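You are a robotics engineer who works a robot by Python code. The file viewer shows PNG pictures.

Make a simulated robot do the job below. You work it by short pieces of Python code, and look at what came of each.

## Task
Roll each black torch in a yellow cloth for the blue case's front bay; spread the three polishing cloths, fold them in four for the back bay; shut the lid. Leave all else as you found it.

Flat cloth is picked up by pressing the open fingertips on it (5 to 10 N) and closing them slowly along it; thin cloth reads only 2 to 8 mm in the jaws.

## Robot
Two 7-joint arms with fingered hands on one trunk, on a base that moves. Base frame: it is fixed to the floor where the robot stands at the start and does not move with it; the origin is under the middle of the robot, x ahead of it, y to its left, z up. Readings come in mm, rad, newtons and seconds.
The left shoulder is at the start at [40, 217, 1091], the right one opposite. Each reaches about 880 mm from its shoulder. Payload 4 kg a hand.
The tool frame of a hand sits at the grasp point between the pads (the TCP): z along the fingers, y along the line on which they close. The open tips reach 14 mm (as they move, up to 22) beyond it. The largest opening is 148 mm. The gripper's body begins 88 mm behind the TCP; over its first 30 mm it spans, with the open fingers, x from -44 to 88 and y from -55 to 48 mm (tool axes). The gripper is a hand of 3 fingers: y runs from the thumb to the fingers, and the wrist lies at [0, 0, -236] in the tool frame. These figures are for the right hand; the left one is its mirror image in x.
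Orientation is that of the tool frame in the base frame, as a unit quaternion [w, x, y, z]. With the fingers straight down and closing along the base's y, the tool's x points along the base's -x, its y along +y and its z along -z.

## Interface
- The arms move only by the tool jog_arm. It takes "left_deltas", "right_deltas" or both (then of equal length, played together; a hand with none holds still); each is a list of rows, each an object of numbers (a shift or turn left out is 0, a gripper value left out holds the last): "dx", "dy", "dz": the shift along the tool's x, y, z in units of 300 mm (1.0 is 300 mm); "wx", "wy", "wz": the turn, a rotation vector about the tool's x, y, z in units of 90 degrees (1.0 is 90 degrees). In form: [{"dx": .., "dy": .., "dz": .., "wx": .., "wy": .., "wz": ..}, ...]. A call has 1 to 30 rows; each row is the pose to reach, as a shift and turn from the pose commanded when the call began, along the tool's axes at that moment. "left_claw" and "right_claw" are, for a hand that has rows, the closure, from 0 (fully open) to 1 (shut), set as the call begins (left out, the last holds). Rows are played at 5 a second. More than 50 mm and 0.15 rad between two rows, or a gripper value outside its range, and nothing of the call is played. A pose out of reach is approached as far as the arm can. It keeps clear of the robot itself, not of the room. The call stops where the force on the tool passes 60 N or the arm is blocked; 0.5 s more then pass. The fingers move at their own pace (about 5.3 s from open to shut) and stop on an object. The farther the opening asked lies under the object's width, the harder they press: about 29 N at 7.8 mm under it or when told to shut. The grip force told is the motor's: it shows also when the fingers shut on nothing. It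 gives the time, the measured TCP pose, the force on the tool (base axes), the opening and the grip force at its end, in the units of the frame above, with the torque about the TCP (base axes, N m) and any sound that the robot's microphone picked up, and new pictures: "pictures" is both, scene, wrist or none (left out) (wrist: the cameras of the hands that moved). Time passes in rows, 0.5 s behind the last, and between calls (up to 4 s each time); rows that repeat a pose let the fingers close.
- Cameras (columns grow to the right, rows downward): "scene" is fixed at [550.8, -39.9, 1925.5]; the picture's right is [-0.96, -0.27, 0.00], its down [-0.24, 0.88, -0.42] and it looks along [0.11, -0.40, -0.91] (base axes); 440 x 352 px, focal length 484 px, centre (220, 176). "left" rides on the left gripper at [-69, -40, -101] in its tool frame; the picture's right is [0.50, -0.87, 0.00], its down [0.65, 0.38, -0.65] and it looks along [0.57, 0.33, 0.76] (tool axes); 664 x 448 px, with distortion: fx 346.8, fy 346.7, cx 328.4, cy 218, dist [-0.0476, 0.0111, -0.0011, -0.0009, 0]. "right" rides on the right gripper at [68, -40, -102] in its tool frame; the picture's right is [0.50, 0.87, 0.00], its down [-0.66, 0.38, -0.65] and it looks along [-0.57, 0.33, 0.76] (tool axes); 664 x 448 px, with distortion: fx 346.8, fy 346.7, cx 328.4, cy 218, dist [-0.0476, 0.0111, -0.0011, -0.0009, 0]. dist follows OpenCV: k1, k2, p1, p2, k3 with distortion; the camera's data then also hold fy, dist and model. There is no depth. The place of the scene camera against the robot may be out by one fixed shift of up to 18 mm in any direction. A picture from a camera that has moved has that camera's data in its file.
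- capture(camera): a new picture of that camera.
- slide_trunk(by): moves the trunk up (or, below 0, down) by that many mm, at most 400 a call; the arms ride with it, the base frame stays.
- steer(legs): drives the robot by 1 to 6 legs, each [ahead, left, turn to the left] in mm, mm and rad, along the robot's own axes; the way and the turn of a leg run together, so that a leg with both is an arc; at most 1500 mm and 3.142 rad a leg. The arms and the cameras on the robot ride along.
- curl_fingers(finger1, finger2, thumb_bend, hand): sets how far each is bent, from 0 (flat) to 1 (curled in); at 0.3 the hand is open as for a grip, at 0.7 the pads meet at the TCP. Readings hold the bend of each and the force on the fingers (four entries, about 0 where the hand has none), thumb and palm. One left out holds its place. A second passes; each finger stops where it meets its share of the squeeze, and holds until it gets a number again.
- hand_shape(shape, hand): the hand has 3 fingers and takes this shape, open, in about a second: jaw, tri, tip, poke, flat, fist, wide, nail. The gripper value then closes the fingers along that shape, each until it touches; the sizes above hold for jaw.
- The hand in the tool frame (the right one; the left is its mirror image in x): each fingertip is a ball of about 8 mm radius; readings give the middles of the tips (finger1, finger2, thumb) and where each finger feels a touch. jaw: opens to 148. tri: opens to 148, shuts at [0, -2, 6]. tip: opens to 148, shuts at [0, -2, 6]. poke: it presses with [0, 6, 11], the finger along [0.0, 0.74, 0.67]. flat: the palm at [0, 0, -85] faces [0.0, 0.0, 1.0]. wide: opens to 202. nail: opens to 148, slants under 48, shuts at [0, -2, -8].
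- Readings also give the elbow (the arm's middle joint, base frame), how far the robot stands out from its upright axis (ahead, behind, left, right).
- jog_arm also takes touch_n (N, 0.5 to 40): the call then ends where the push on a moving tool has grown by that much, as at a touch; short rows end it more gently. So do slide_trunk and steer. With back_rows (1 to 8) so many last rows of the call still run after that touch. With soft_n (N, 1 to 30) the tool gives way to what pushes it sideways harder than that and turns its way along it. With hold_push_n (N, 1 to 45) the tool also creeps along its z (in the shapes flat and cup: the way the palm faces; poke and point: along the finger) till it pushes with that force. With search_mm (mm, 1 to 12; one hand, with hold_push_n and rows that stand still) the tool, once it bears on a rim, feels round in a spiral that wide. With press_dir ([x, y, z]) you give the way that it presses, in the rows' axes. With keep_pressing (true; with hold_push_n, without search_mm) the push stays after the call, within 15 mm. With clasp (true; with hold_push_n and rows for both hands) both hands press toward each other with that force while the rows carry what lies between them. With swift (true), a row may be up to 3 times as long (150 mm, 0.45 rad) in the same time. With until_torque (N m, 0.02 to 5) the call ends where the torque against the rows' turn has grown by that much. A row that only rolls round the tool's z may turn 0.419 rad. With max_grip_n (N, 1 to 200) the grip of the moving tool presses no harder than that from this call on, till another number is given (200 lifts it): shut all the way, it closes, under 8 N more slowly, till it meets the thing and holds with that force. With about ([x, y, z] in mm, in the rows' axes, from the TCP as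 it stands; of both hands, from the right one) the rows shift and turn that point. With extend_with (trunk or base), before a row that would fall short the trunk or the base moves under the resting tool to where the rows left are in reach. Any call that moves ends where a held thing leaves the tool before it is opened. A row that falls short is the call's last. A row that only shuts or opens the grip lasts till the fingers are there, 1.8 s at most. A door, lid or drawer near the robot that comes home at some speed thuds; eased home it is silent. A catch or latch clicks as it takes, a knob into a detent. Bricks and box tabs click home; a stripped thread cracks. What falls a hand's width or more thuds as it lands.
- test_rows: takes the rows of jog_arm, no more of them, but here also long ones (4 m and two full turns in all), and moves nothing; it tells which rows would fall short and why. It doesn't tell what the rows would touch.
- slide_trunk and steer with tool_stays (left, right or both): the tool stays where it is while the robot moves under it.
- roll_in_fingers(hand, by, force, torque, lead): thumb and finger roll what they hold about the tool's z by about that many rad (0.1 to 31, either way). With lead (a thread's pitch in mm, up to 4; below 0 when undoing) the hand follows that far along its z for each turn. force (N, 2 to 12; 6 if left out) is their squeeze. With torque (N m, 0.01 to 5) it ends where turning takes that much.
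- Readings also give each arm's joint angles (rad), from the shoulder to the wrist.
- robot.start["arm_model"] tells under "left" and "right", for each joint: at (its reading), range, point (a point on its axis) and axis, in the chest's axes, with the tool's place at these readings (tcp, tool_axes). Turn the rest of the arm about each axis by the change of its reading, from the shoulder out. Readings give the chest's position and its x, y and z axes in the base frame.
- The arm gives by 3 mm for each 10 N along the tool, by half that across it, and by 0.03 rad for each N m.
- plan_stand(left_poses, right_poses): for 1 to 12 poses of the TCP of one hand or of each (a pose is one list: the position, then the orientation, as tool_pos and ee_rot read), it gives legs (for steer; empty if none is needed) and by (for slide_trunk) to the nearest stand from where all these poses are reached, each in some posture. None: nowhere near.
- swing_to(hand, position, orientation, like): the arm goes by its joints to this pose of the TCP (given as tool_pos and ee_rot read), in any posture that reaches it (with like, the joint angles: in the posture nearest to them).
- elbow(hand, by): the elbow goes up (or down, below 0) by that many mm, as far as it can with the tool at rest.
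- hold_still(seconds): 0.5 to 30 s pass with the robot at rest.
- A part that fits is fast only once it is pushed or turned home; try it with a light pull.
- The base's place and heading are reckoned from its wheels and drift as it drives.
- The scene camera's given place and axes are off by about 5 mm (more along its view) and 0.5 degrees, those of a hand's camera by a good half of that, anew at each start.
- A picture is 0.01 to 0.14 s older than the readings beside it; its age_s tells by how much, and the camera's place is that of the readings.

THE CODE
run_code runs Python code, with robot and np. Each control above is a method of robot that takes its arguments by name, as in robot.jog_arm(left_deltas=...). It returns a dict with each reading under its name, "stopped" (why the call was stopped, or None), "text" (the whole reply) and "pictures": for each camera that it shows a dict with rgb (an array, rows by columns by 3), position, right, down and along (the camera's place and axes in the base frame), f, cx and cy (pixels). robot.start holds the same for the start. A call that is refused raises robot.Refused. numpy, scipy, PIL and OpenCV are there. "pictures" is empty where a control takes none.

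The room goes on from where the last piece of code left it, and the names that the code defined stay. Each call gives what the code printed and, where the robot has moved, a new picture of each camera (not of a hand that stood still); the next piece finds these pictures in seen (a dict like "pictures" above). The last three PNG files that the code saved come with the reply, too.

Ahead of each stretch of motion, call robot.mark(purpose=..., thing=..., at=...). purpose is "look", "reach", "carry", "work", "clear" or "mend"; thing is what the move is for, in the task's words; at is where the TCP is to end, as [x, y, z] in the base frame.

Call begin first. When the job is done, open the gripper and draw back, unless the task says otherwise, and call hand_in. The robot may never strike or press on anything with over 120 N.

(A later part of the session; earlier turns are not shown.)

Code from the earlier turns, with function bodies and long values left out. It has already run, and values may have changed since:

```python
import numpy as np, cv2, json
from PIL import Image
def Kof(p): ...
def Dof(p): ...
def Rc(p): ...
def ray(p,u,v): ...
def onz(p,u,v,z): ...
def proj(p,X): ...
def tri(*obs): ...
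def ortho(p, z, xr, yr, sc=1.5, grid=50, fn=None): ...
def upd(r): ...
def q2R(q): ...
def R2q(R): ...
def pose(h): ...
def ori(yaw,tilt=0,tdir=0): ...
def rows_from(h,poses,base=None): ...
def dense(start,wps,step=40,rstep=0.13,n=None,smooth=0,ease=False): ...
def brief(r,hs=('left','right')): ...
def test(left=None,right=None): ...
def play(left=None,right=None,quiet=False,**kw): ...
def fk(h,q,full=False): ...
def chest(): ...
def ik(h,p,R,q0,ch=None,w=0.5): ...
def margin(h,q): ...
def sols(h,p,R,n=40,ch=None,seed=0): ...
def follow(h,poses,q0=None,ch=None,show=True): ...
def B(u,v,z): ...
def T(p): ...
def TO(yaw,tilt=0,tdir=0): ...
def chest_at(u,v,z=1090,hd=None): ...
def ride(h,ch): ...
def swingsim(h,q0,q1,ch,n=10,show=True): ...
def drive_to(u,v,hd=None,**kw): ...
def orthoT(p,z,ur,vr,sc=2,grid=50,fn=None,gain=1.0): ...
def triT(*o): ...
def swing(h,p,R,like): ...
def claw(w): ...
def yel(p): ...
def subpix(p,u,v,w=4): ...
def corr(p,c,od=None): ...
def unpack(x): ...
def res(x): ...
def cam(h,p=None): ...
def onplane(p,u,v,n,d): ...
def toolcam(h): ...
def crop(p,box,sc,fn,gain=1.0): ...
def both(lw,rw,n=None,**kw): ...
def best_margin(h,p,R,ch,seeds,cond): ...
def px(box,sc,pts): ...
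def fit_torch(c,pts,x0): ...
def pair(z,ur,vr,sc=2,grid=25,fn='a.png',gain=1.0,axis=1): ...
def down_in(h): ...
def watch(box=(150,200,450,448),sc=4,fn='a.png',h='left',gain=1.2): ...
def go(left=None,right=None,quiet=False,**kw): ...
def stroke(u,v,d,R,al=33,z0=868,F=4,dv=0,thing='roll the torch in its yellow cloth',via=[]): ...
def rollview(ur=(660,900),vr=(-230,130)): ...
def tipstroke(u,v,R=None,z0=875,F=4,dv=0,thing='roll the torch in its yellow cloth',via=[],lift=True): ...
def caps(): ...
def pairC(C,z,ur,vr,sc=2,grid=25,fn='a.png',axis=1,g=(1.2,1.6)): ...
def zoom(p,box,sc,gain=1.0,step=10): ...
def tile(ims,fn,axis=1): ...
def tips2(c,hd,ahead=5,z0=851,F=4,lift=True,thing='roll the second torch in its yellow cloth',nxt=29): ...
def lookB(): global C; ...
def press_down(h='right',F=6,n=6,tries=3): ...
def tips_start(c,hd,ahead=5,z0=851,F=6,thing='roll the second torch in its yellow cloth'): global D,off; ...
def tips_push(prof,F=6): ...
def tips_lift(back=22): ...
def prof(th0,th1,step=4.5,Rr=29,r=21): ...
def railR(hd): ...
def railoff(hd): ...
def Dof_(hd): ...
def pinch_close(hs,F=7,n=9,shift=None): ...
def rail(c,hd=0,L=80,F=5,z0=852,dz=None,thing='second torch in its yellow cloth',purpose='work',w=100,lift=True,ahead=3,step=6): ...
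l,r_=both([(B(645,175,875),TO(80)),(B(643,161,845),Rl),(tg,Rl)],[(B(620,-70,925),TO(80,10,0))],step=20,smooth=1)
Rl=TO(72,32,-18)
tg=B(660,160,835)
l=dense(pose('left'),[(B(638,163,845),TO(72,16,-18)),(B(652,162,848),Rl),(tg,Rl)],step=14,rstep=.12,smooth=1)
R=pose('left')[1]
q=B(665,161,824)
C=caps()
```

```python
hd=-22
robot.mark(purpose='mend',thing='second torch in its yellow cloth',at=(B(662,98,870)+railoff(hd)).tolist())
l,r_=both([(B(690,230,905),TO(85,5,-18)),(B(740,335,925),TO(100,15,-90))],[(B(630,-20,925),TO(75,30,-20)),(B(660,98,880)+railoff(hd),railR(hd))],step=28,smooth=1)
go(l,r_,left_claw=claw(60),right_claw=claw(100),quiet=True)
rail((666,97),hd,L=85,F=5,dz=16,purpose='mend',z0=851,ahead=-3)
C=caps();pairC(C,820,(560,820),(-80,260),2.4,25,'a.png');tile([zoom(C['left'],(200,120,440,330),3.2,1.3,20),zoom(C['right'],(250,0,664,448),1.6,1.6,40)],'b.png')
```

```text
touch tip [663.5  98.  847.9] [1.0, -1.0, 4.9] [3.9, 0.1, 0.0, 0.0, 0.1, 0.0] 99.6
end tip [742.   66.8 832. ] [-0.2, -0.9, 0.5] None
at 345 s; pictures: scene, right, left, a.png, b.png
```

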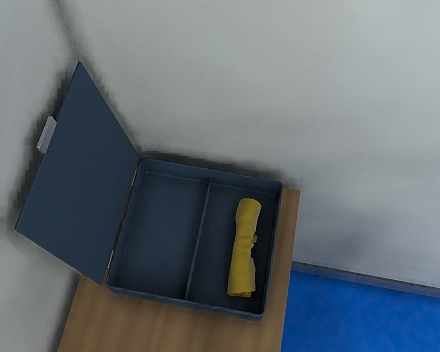

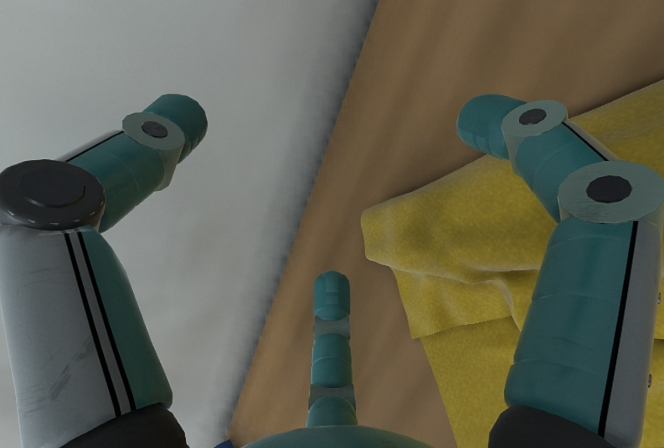

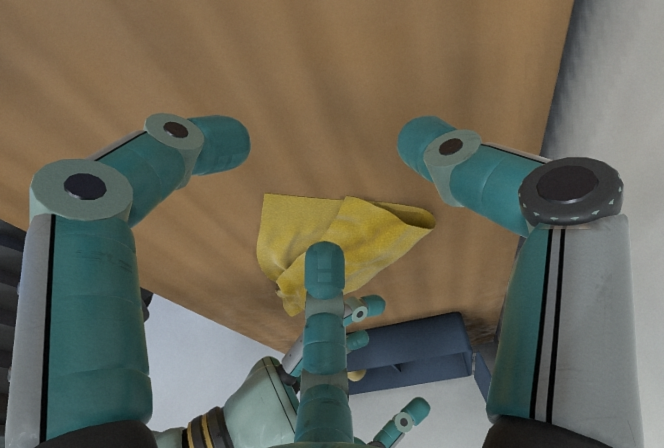

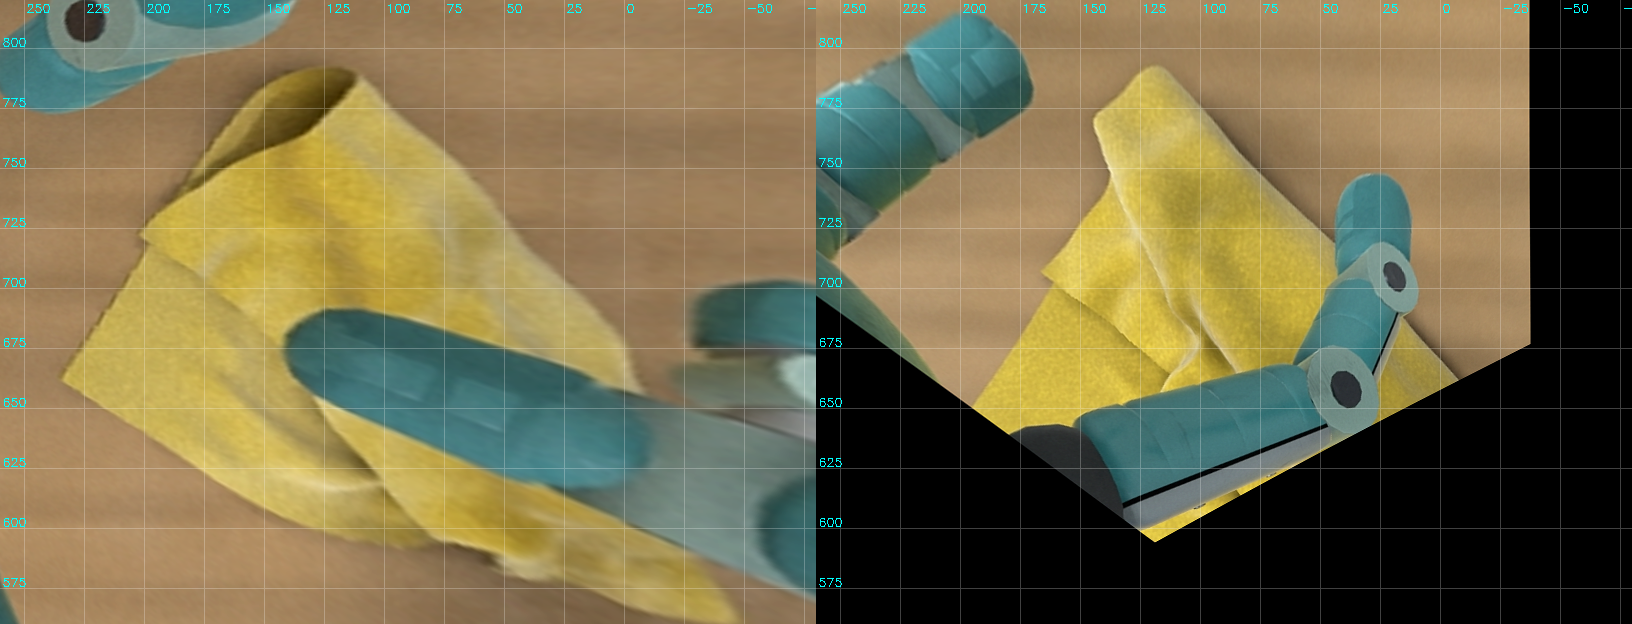

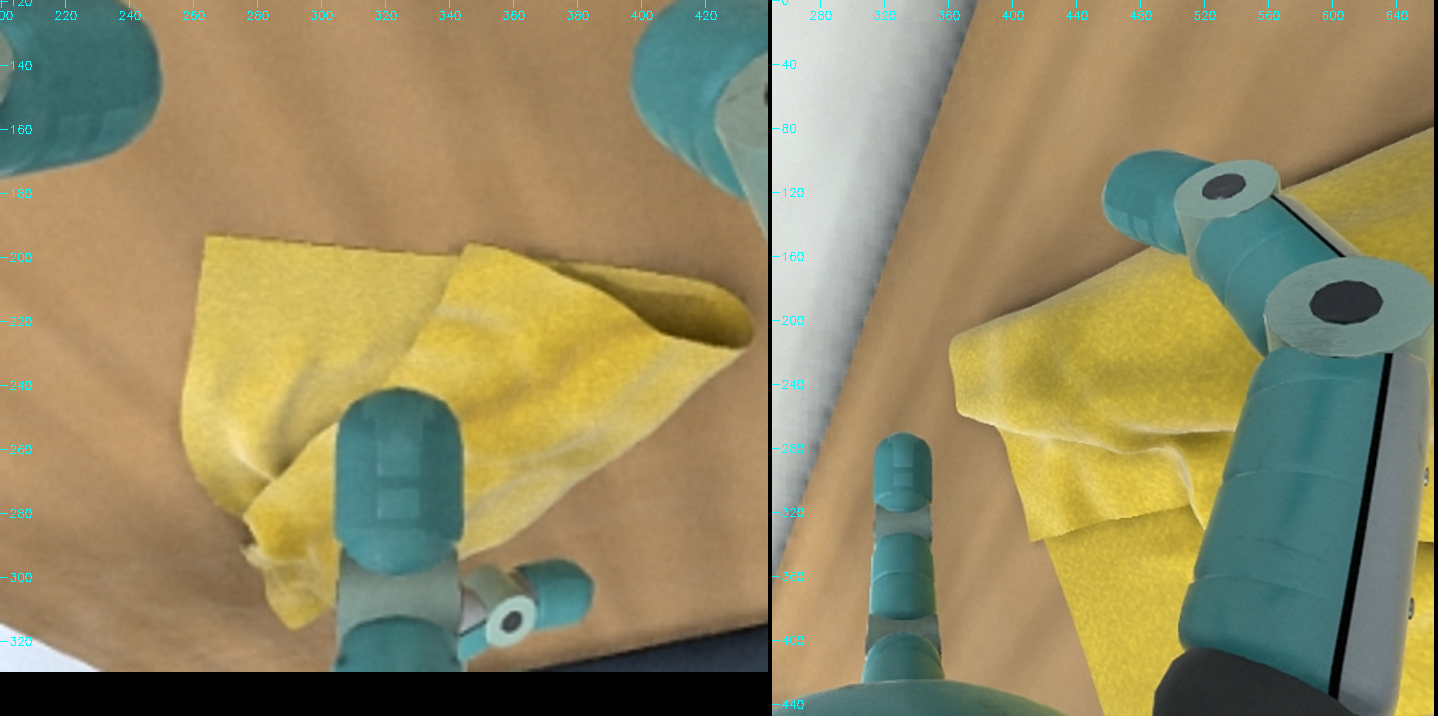

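```python
def tipsT(c,yaw,w):
    r=w/2+8;R=TO(yaw);return [T(B(c[0],c[1],0)+R.apply(x))[:2] for x in([.866*r,.5*r,0],[-.866*r,.5*r,0],[0,-r,0])]
def drawtips(im,ur,vr,sc,c,yaw,w):
    for k,t in enumerate(tipsT(c,yaw,w)):
        cv2.circle(im,(int((vr[1]-t[1])*sc),int((ur[1]-t[0])*sc)),int(8*sc),(255,0,0) if k==2 else (0,0,255),1)
    cv2.drawMarker(im,(int((vr[1]-c[1])*sc),int((ur[1]-c[0])*sc)),(0,0,255),0,8);return im
cn=T(onz(C['left'],263.5,194,801.5));print(cn,T(onz(C['left'],346,196,803)),T(onz(C['left'],257,250,801.5)))
ur,vr=(540,800),(-40,240)
im=orthoT(C['left'],802,ur,vr,3.2,25,None,1.3);drawtips(im,ur,vr,3.2,(645,160),67,48);Image.fromarray(im).save('a.png')
```

```text
[650.1 213.8 801.5] [718.1 180.  803. ] [596.7 127.6 801.5]
at 345 s; pictures: a.png
```

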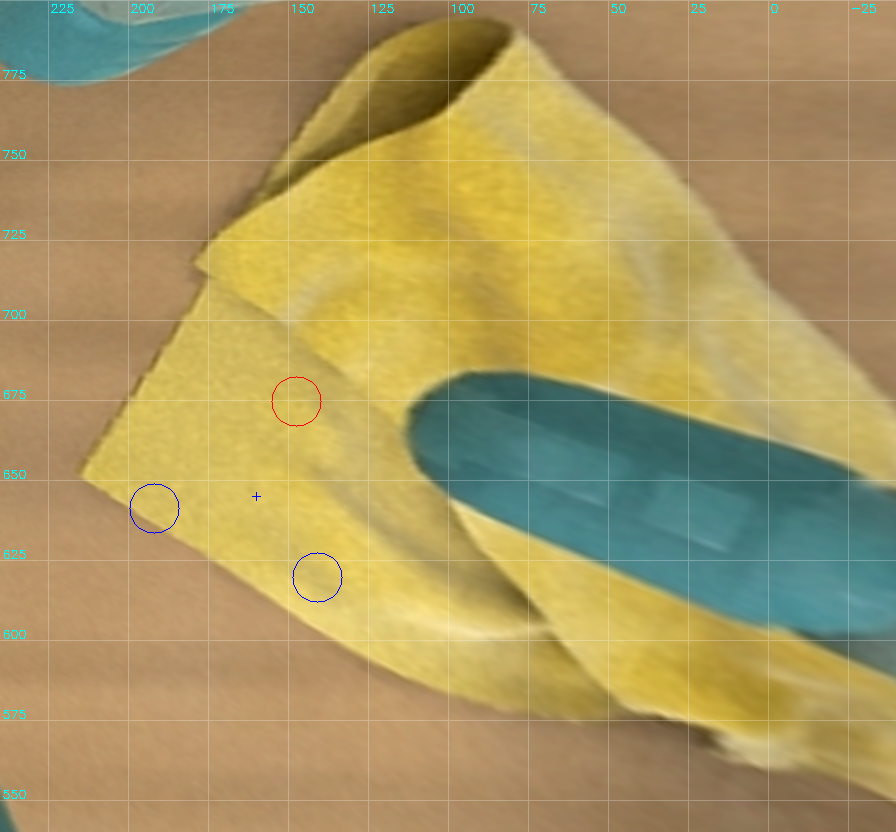

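```python
tg=B(655,170,819);Rl=TO(70)
robot.mark(purpose='mend',thing='corner of the second yellow cloth',at=tg.tolist())
l,r_=both([(B(680,240,900),TO(82,5,-90)),(B(655,172,850),Rl),(tg,Rl)],[(B(690,-20,940),TO(72,30,-20)),(B(700,-70,940),TO(75,8,-20))],step=26,smooth=1)
go(l,r_,left_claw=claw(48),right_claw=claw(70),quiet=True)
pinch_close(['left'],F=7,n=9)
p,R=pose('left')
go(left=dense((p,R),[(B(655,170,875),R)],step=14))
C=caps();tile([zoom(C['left'],(100,20,560,400),1.8,1.3,40),zoom(C['right'],(130,60,520,420),1.9,1.6,40)],'a.png')
```

```text
pressed [([655.1967277352051, 169.99061140274654, 815.2], [-0.9, 1.0, 9.0])]
shut [([655.6841978713323, 168.64436741803047, 815.4], [-0.5, -0.6, 7.1], 0.0, 29.1)]
t 355.4 stopped None
left pos [637.4 225.9 871.8] z [0.0, 0.0, -1.0] y [-0.96, 0.26, 0.0] F [-0.4, -0.1, -0.7] w 0.0 gf 29.0 ff [0.0, 0.1, 0.0, 0.0, 0.1, 0.1] q [1.712, 0.257, -1.721, 1.564, -1.981, 1.756, 0.396] elb [505.0, 474.0, 1138.0]
  > left joints allow a turn about the tool's z of: [3.316, -3.142]
at 355 s; pictures: scene, right, left, a.png
```

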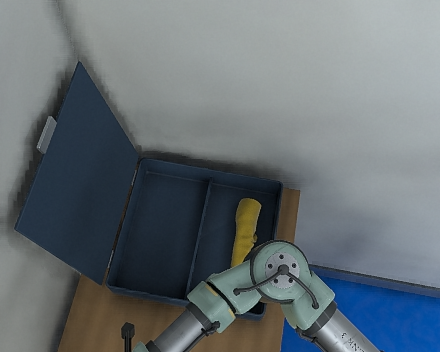

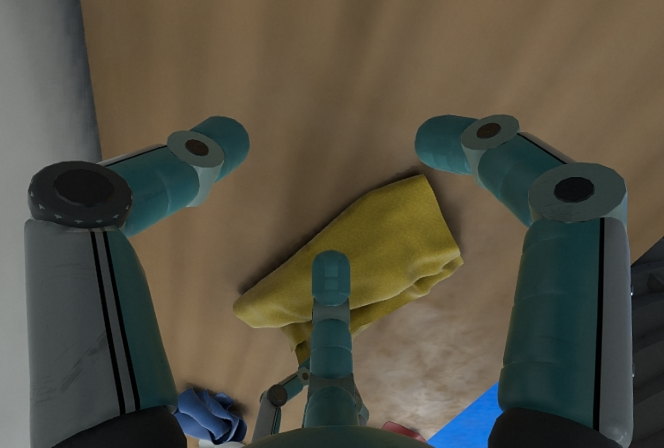

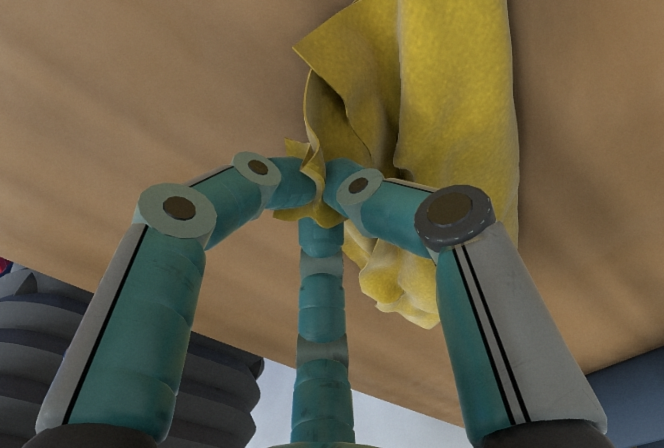

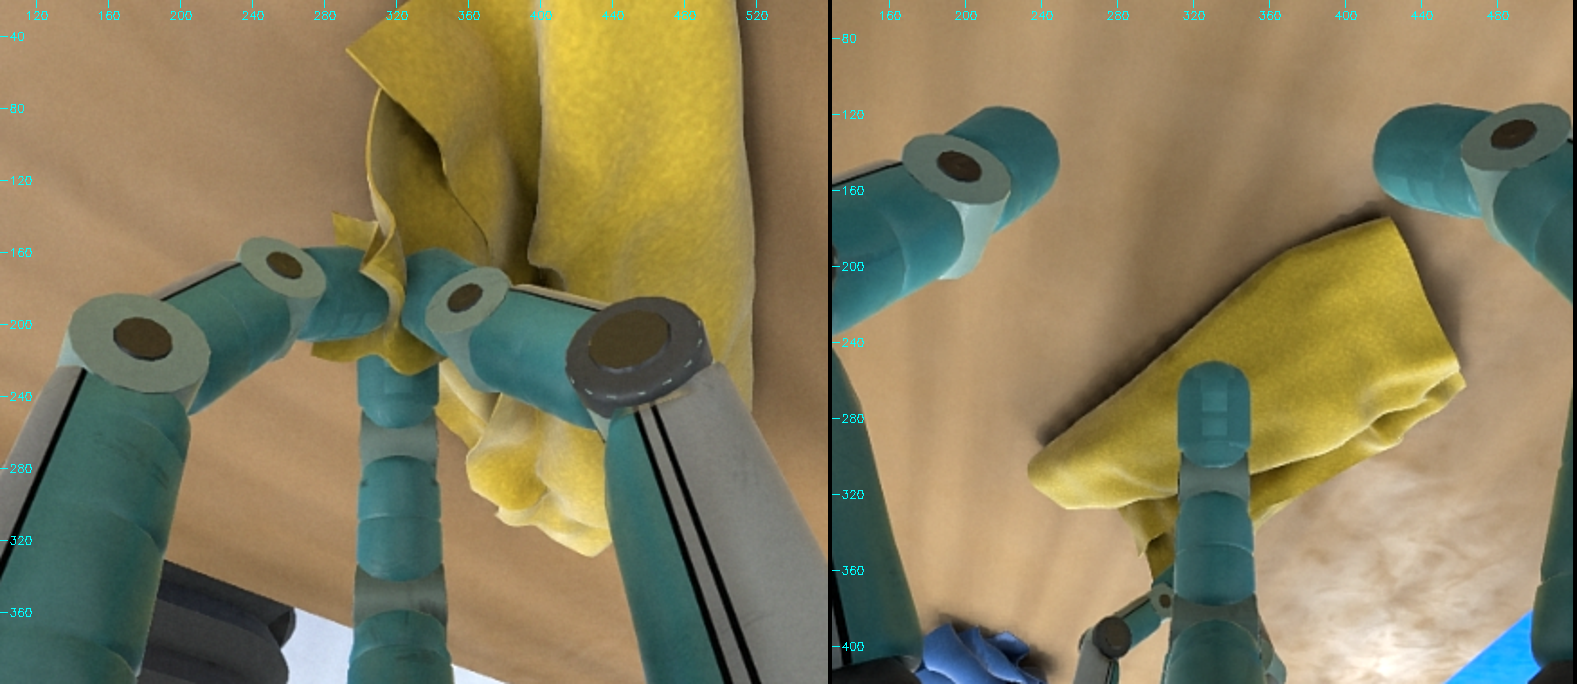

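```python
p,R=pose('left');e=B(660,150,965)
robot.mark(purpose='mend',thing='second yellow cloth',at=e.tolist())
go(left=dense((p,R),[(e,R)],step=9))
C=caps();tile([zoom(C['left'],(100,20,560,400),1.8,1.3,40),zoom(C['right'],(130,60,520,440),1.9,1.6,40)],'a.png')
```

```text
t 358.2 stopped None
left pos [645.3 205.1 964.7] z [0.0, 0.0, -1.0] y [-0.96, 0.26, 0.0] F [-0.5, 0.2, -0.7] w 0.0 gf 29.7 ff [0.0, 0.0, 0.1, 0.0, 0.0, 0.0] q [1.878, 0.183, -1.688, 1.429, -1.874, 1.89, 0.269] elb [498.0, 446.0, 1199.0]
  > left joints allow a turn about the tool's z of: [3.142, -3.142]
at 358 s; pictures: scene, left, a.png
```

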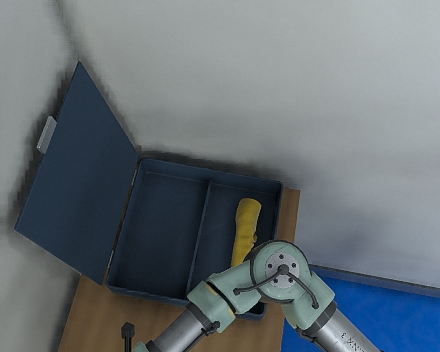

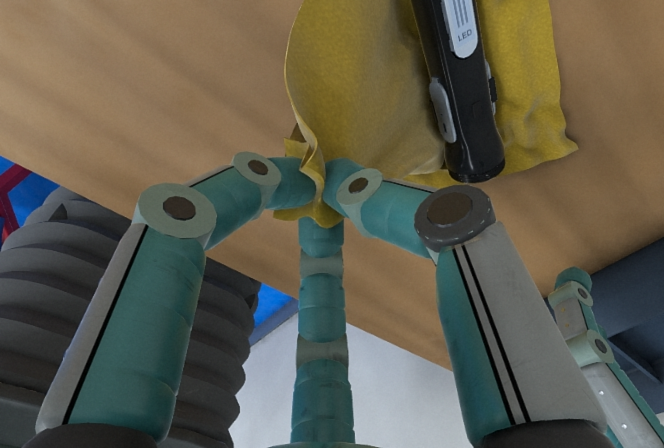

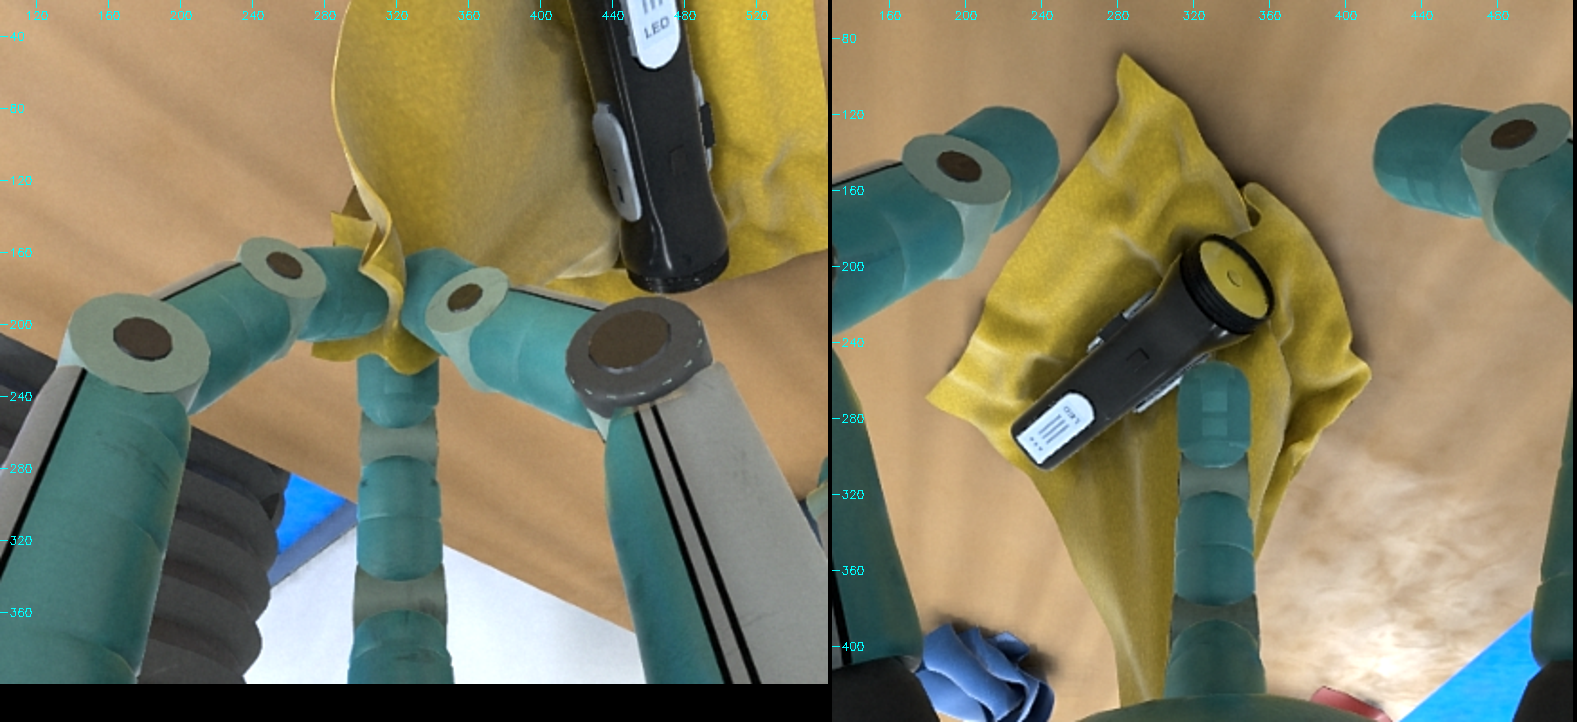

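```python
ur,vr=(540,890),(-100,240)
Image.fromarray(np.hstack([orthoT(C['right'],802,ur,vr,2.4,25,None,1.6),orthoT(C['right'],820,ur,vr,2.4,25,None,1.6)])).save('a.png')
for n,px in dict(A=(284,88),Bc=(180,271),Cc=(413,256)).items(): print(n,T(onz(C['right'],*px,802)))
print(triT((C['right'],284,88),(C['left'],578,149)))
```

```text
A [747.1 -61.  802. ]
Bc [821.1 162.8 802. ]
Cc [601.1  53.2 802. ]
(array([747.7, -62. , 805. ]), [1.1, 1.1])
at 358 s; pictures: a.png
```

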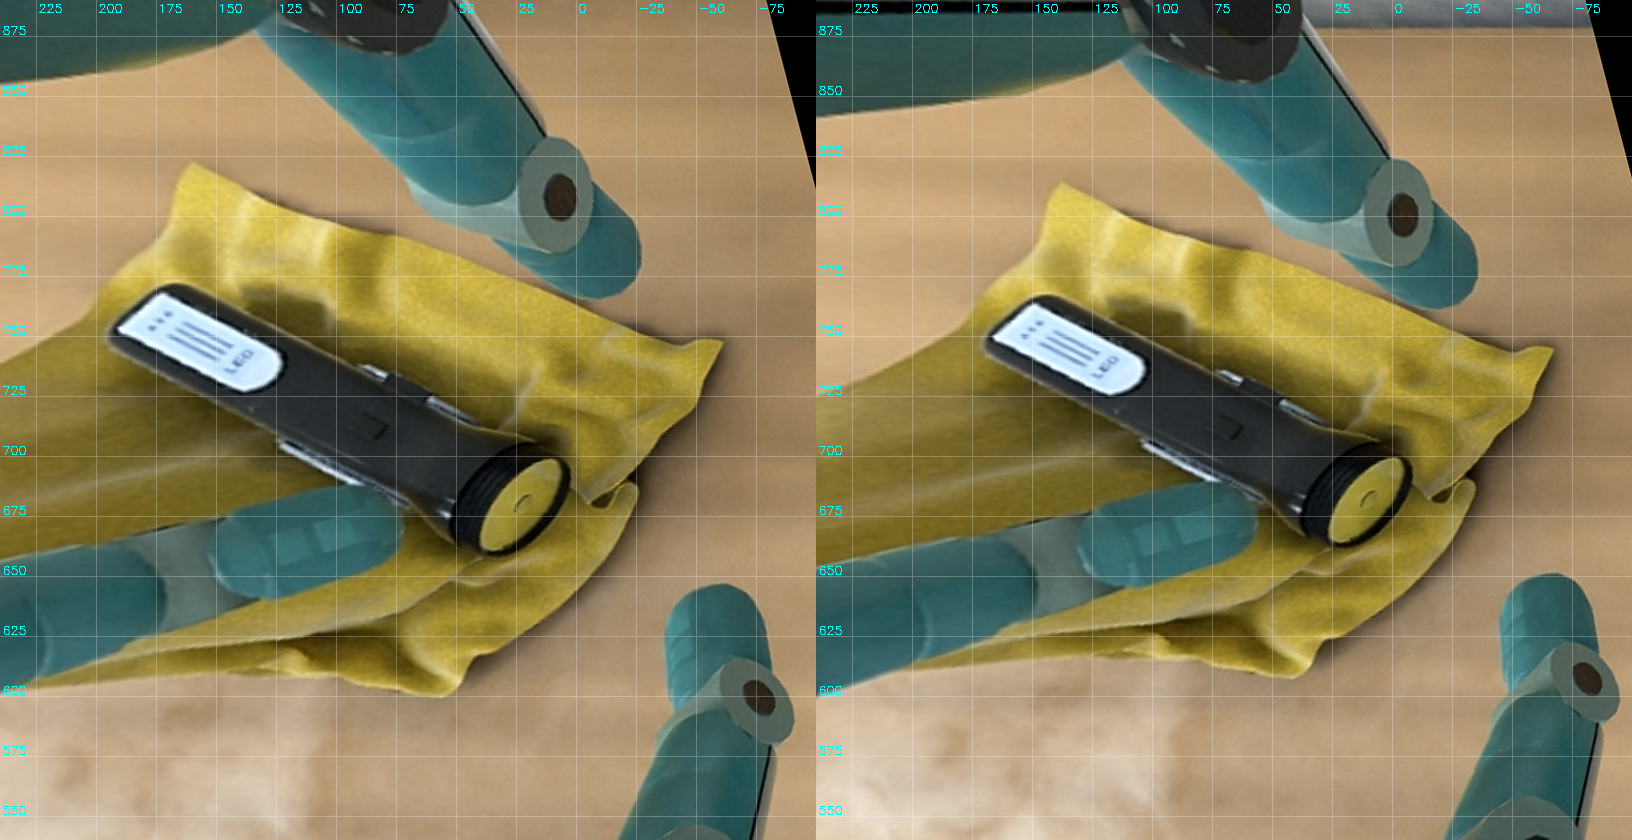

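```python
e=B(590,210,850)
robot.mark(purpose='mend',thing='second yellow cloth',at=e.tolist())
l,r_=both([(B(615,190,915),TO(72)),(e,TO(75))],[(B(600,-30,930),TO(80,5,0))],step=16,smooth=1)
go(l,r_,right_claw=claw(50))
C=caps();pairC(C,803,(480,850),(-100,280),2.2,25,'a.png');crop(C['right'],(100,0,560,400),2.6,'b.png',1.6)
```

```text
t 360.6 stopped None
left pos [569.6 260.  850.1] z [0.0, 0.01, -1.0] y [-0.98, 0.17, 0.0] F [0.5, -0.4, -0.3] w 0.0 gf 29.1 ff [0.0, 0.0, 0.0, 0.0, 0.0, 0.0] q [1.676, 0.407, -1.721, 1.902, -2.053, 1.733, 0.695] elb [488.0, 525.0, 1124.0]
right pos [599.7  21.9 929.5] z [0.09, 0.0, -1.0] y [-0.99, 0.09, -0.09] F [0.7, -0.8, -0.4] w 49.9 gf 0.0 ff [0.1, 0.0, 0.0, 0.0, 0.0, 0.1] q [1.897, 0.716, -1.754, 2.026, 2.269, -1.775, -1.126] elb [489.0, -245.0, 1181.0]
  > left joints allow a turn about the tool's z of: [3.665, -2.793]
  > right joints allow a turn about the tool's z of: [4.712, -2.618]
at 361 s; pictures: scene, right, left, a.png, b.png
```

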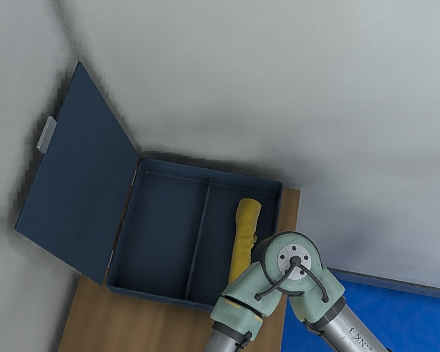

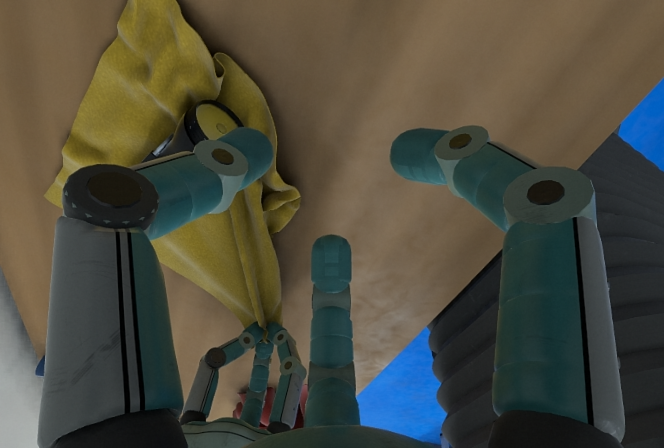

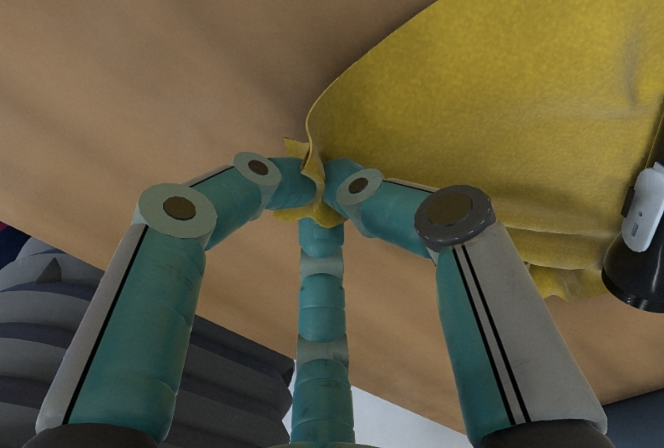

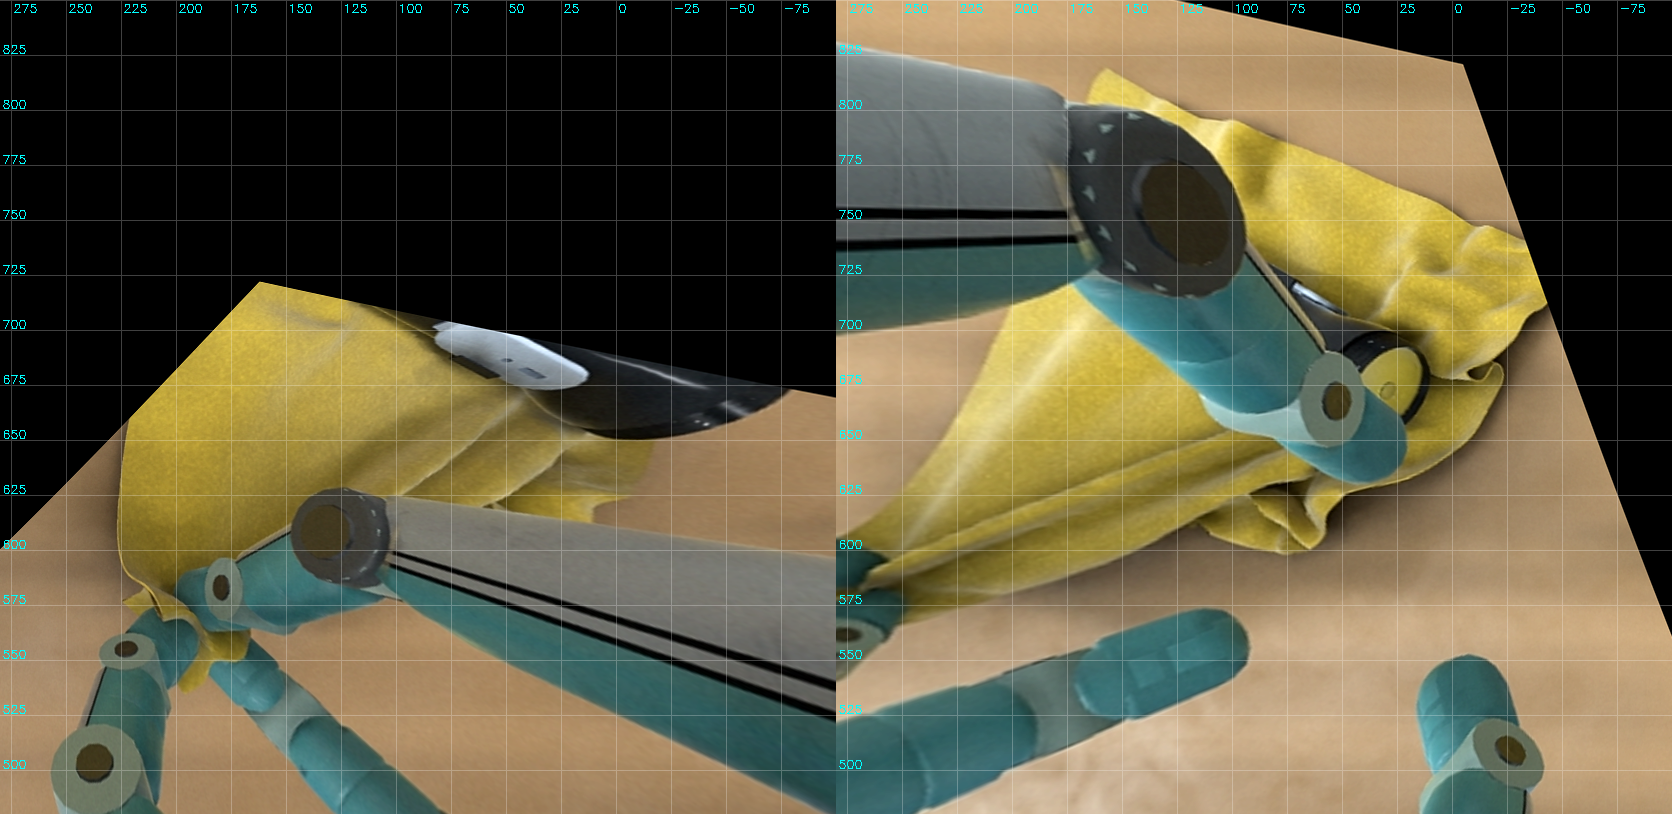

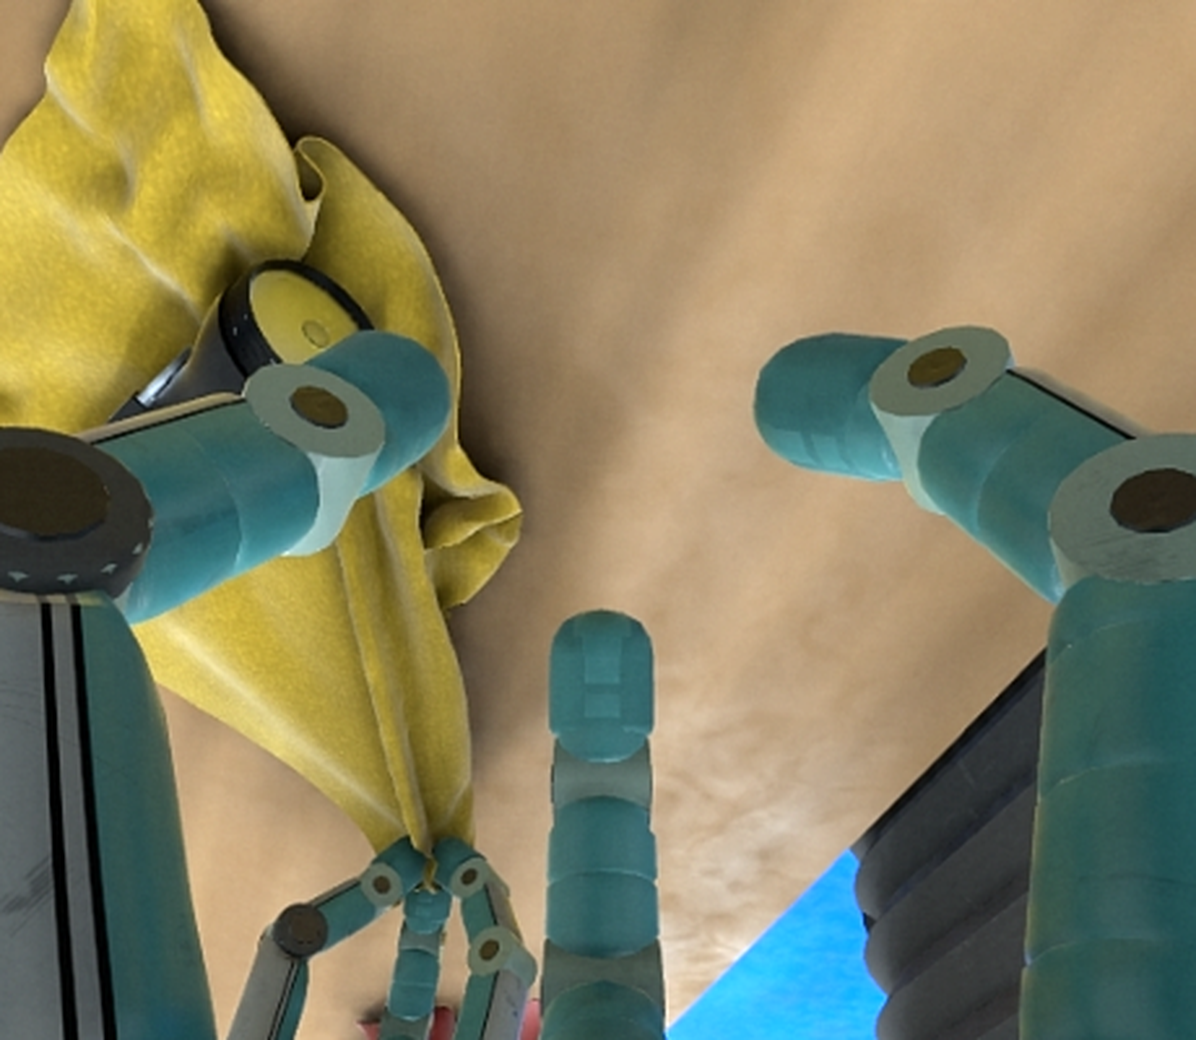

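```python
tile([zoom(C['right'],(245,160,320,255),8,1.9,10),zoom(C['left'],(505,235,625,320),7,1.6,10)],'a.png')
```

```text
at 361 s; pictures: a.png
```

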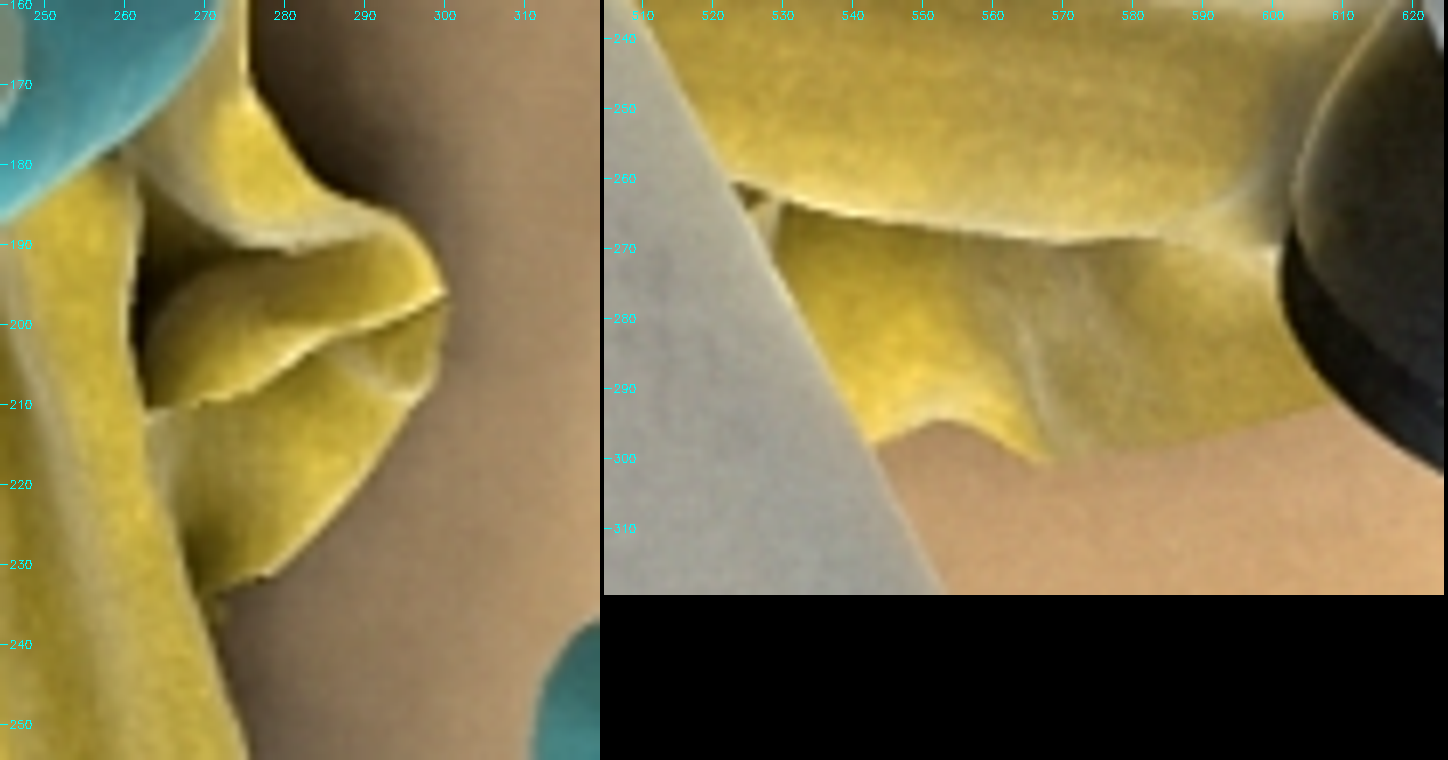

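```python
tg=B(606,64,819);Rr=TO(35)
robot.mark(purpose='mend',thing='corner of the second yellow cloth',at=tg.tolist())
go(right=dense(pose('right'),[(B(604,55,865),TO(42)),(B(606,64,842),Rr),(tg,Rr)],step=22,smooth=1),right_claw=claw(44),quiet=True)
C=caps();i0=zoom(C['right'],(150,40,520,330),2.2,1.6,20)
pinch_close(['right'],F=6,n=9)
p,R=pose('right')
go(right=dense((p,R),[(B(590,50,848),R)],step=12))
C=caps();tile([i0,zoom(C['right'],(100,0,560,400),1.7,1.6,40)],'a.png')
```

```text
pressed [([606.0875527188646, 64.77992311864469, 815.0], [-0.6, -1.0, 7.0])]
shut [([605.7631671858395, 64.50647472138476, 816.3], [-1.1, -0.8, 6.9], 0.0, 14.0)]
t 369.3 stopped None
right pos [583.4  99.3 844.7] z [0.0, -0.0, -1.0] y [-0.64, 0.76, -0.0] F [0.3, -0.2, -0.3] w 0.0 gf 13.6 ff [0.1, 0.0, 0.0, 0.0, 0.0, 0.0] q [1.815, 0.471, -1.929, 1.951, 2.121, -1.504, -0.325] elb [531.0, -164.0, 1163.0]
  > right joints allow a turn about the tool's z of: [3.84, -3.316]
at 369 s; pictures: scene, right, a.png
```

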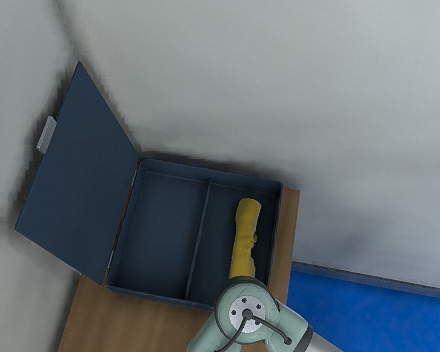

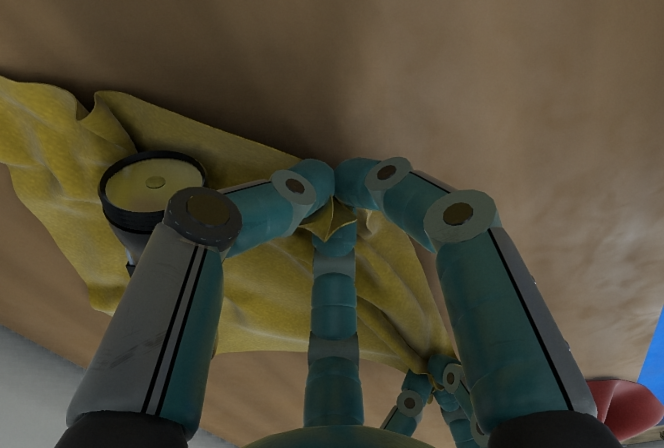

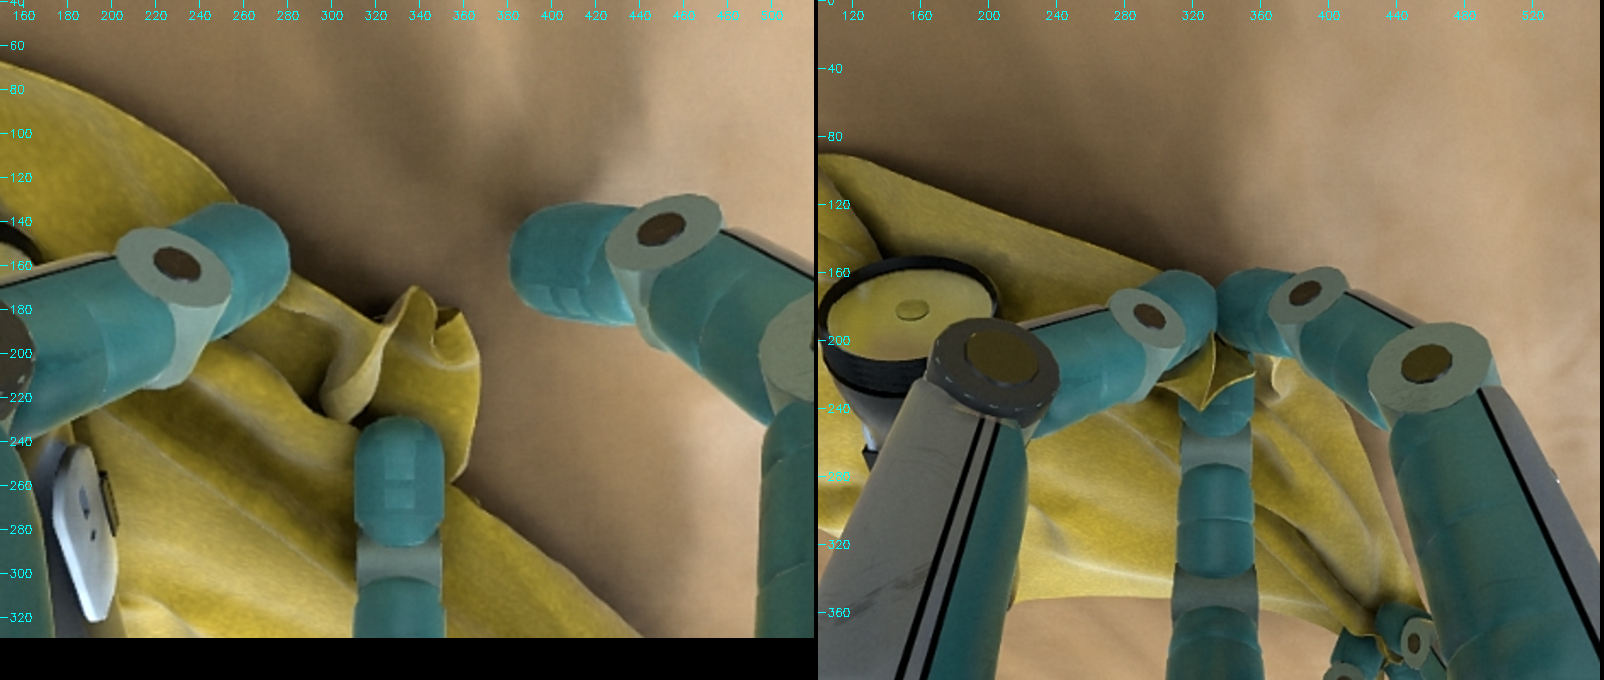

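```python
el,er=B(575,214,838),B(515,22,838)
robot.mark(purpose='mend',thing='second yellow cloth',at=er.tolist())
l,r_=both([(el,TO(73))],[(er,TO(65))],step=11)
go(l,r_)
C=caps();pairC(C,803,(480,850),(-100,280),2.2,25,'a.png');tile([zoom(C['left'],(0,0,664,448),1.25,1.3,40),zoom(C['right'],(0,0,664,448),1.25,1.6,40)],'b.png')
```

```text
t 371.6 stopped None
left pos [554.4 259.4 838. ] z [-0.0, -0.01, -1.0] y [-0.98, 0.21, -0.0] F [-2.4, -7.0, -0.5] w 0.0 gf 29.6 ff [0.0, 0.1, 0.0, 0.1, 0.0, 0.0] q [1.649, 0.422, -1.724, 1.962, -2.073, 1.709, 0.714] elb [486.0, 531.0, 1114.0]
right pos [511.6  67.7 838.7] z [-0.0, 0.01, -1.0] y [-0.94, 0.35, 0.0] F [2.7, 7.5, 0.1] w 0.0 gf 13.9 ff [0.1, 0.0, 0.0, 0.0, 0.0, 0.0] q [1.78, 0.588, -1.887, 2.258, 2.033, -1.55, -0.607] elb [519.0, -204.0, 1149.0]
  > left joints allow a turn about the tool's z of: [3.84, -2.793]
  > right joints allow a turn about the tool's z of: [4.014, -3.142]
at 372 s; pictures: scene, right, left, a.png, b.png
```

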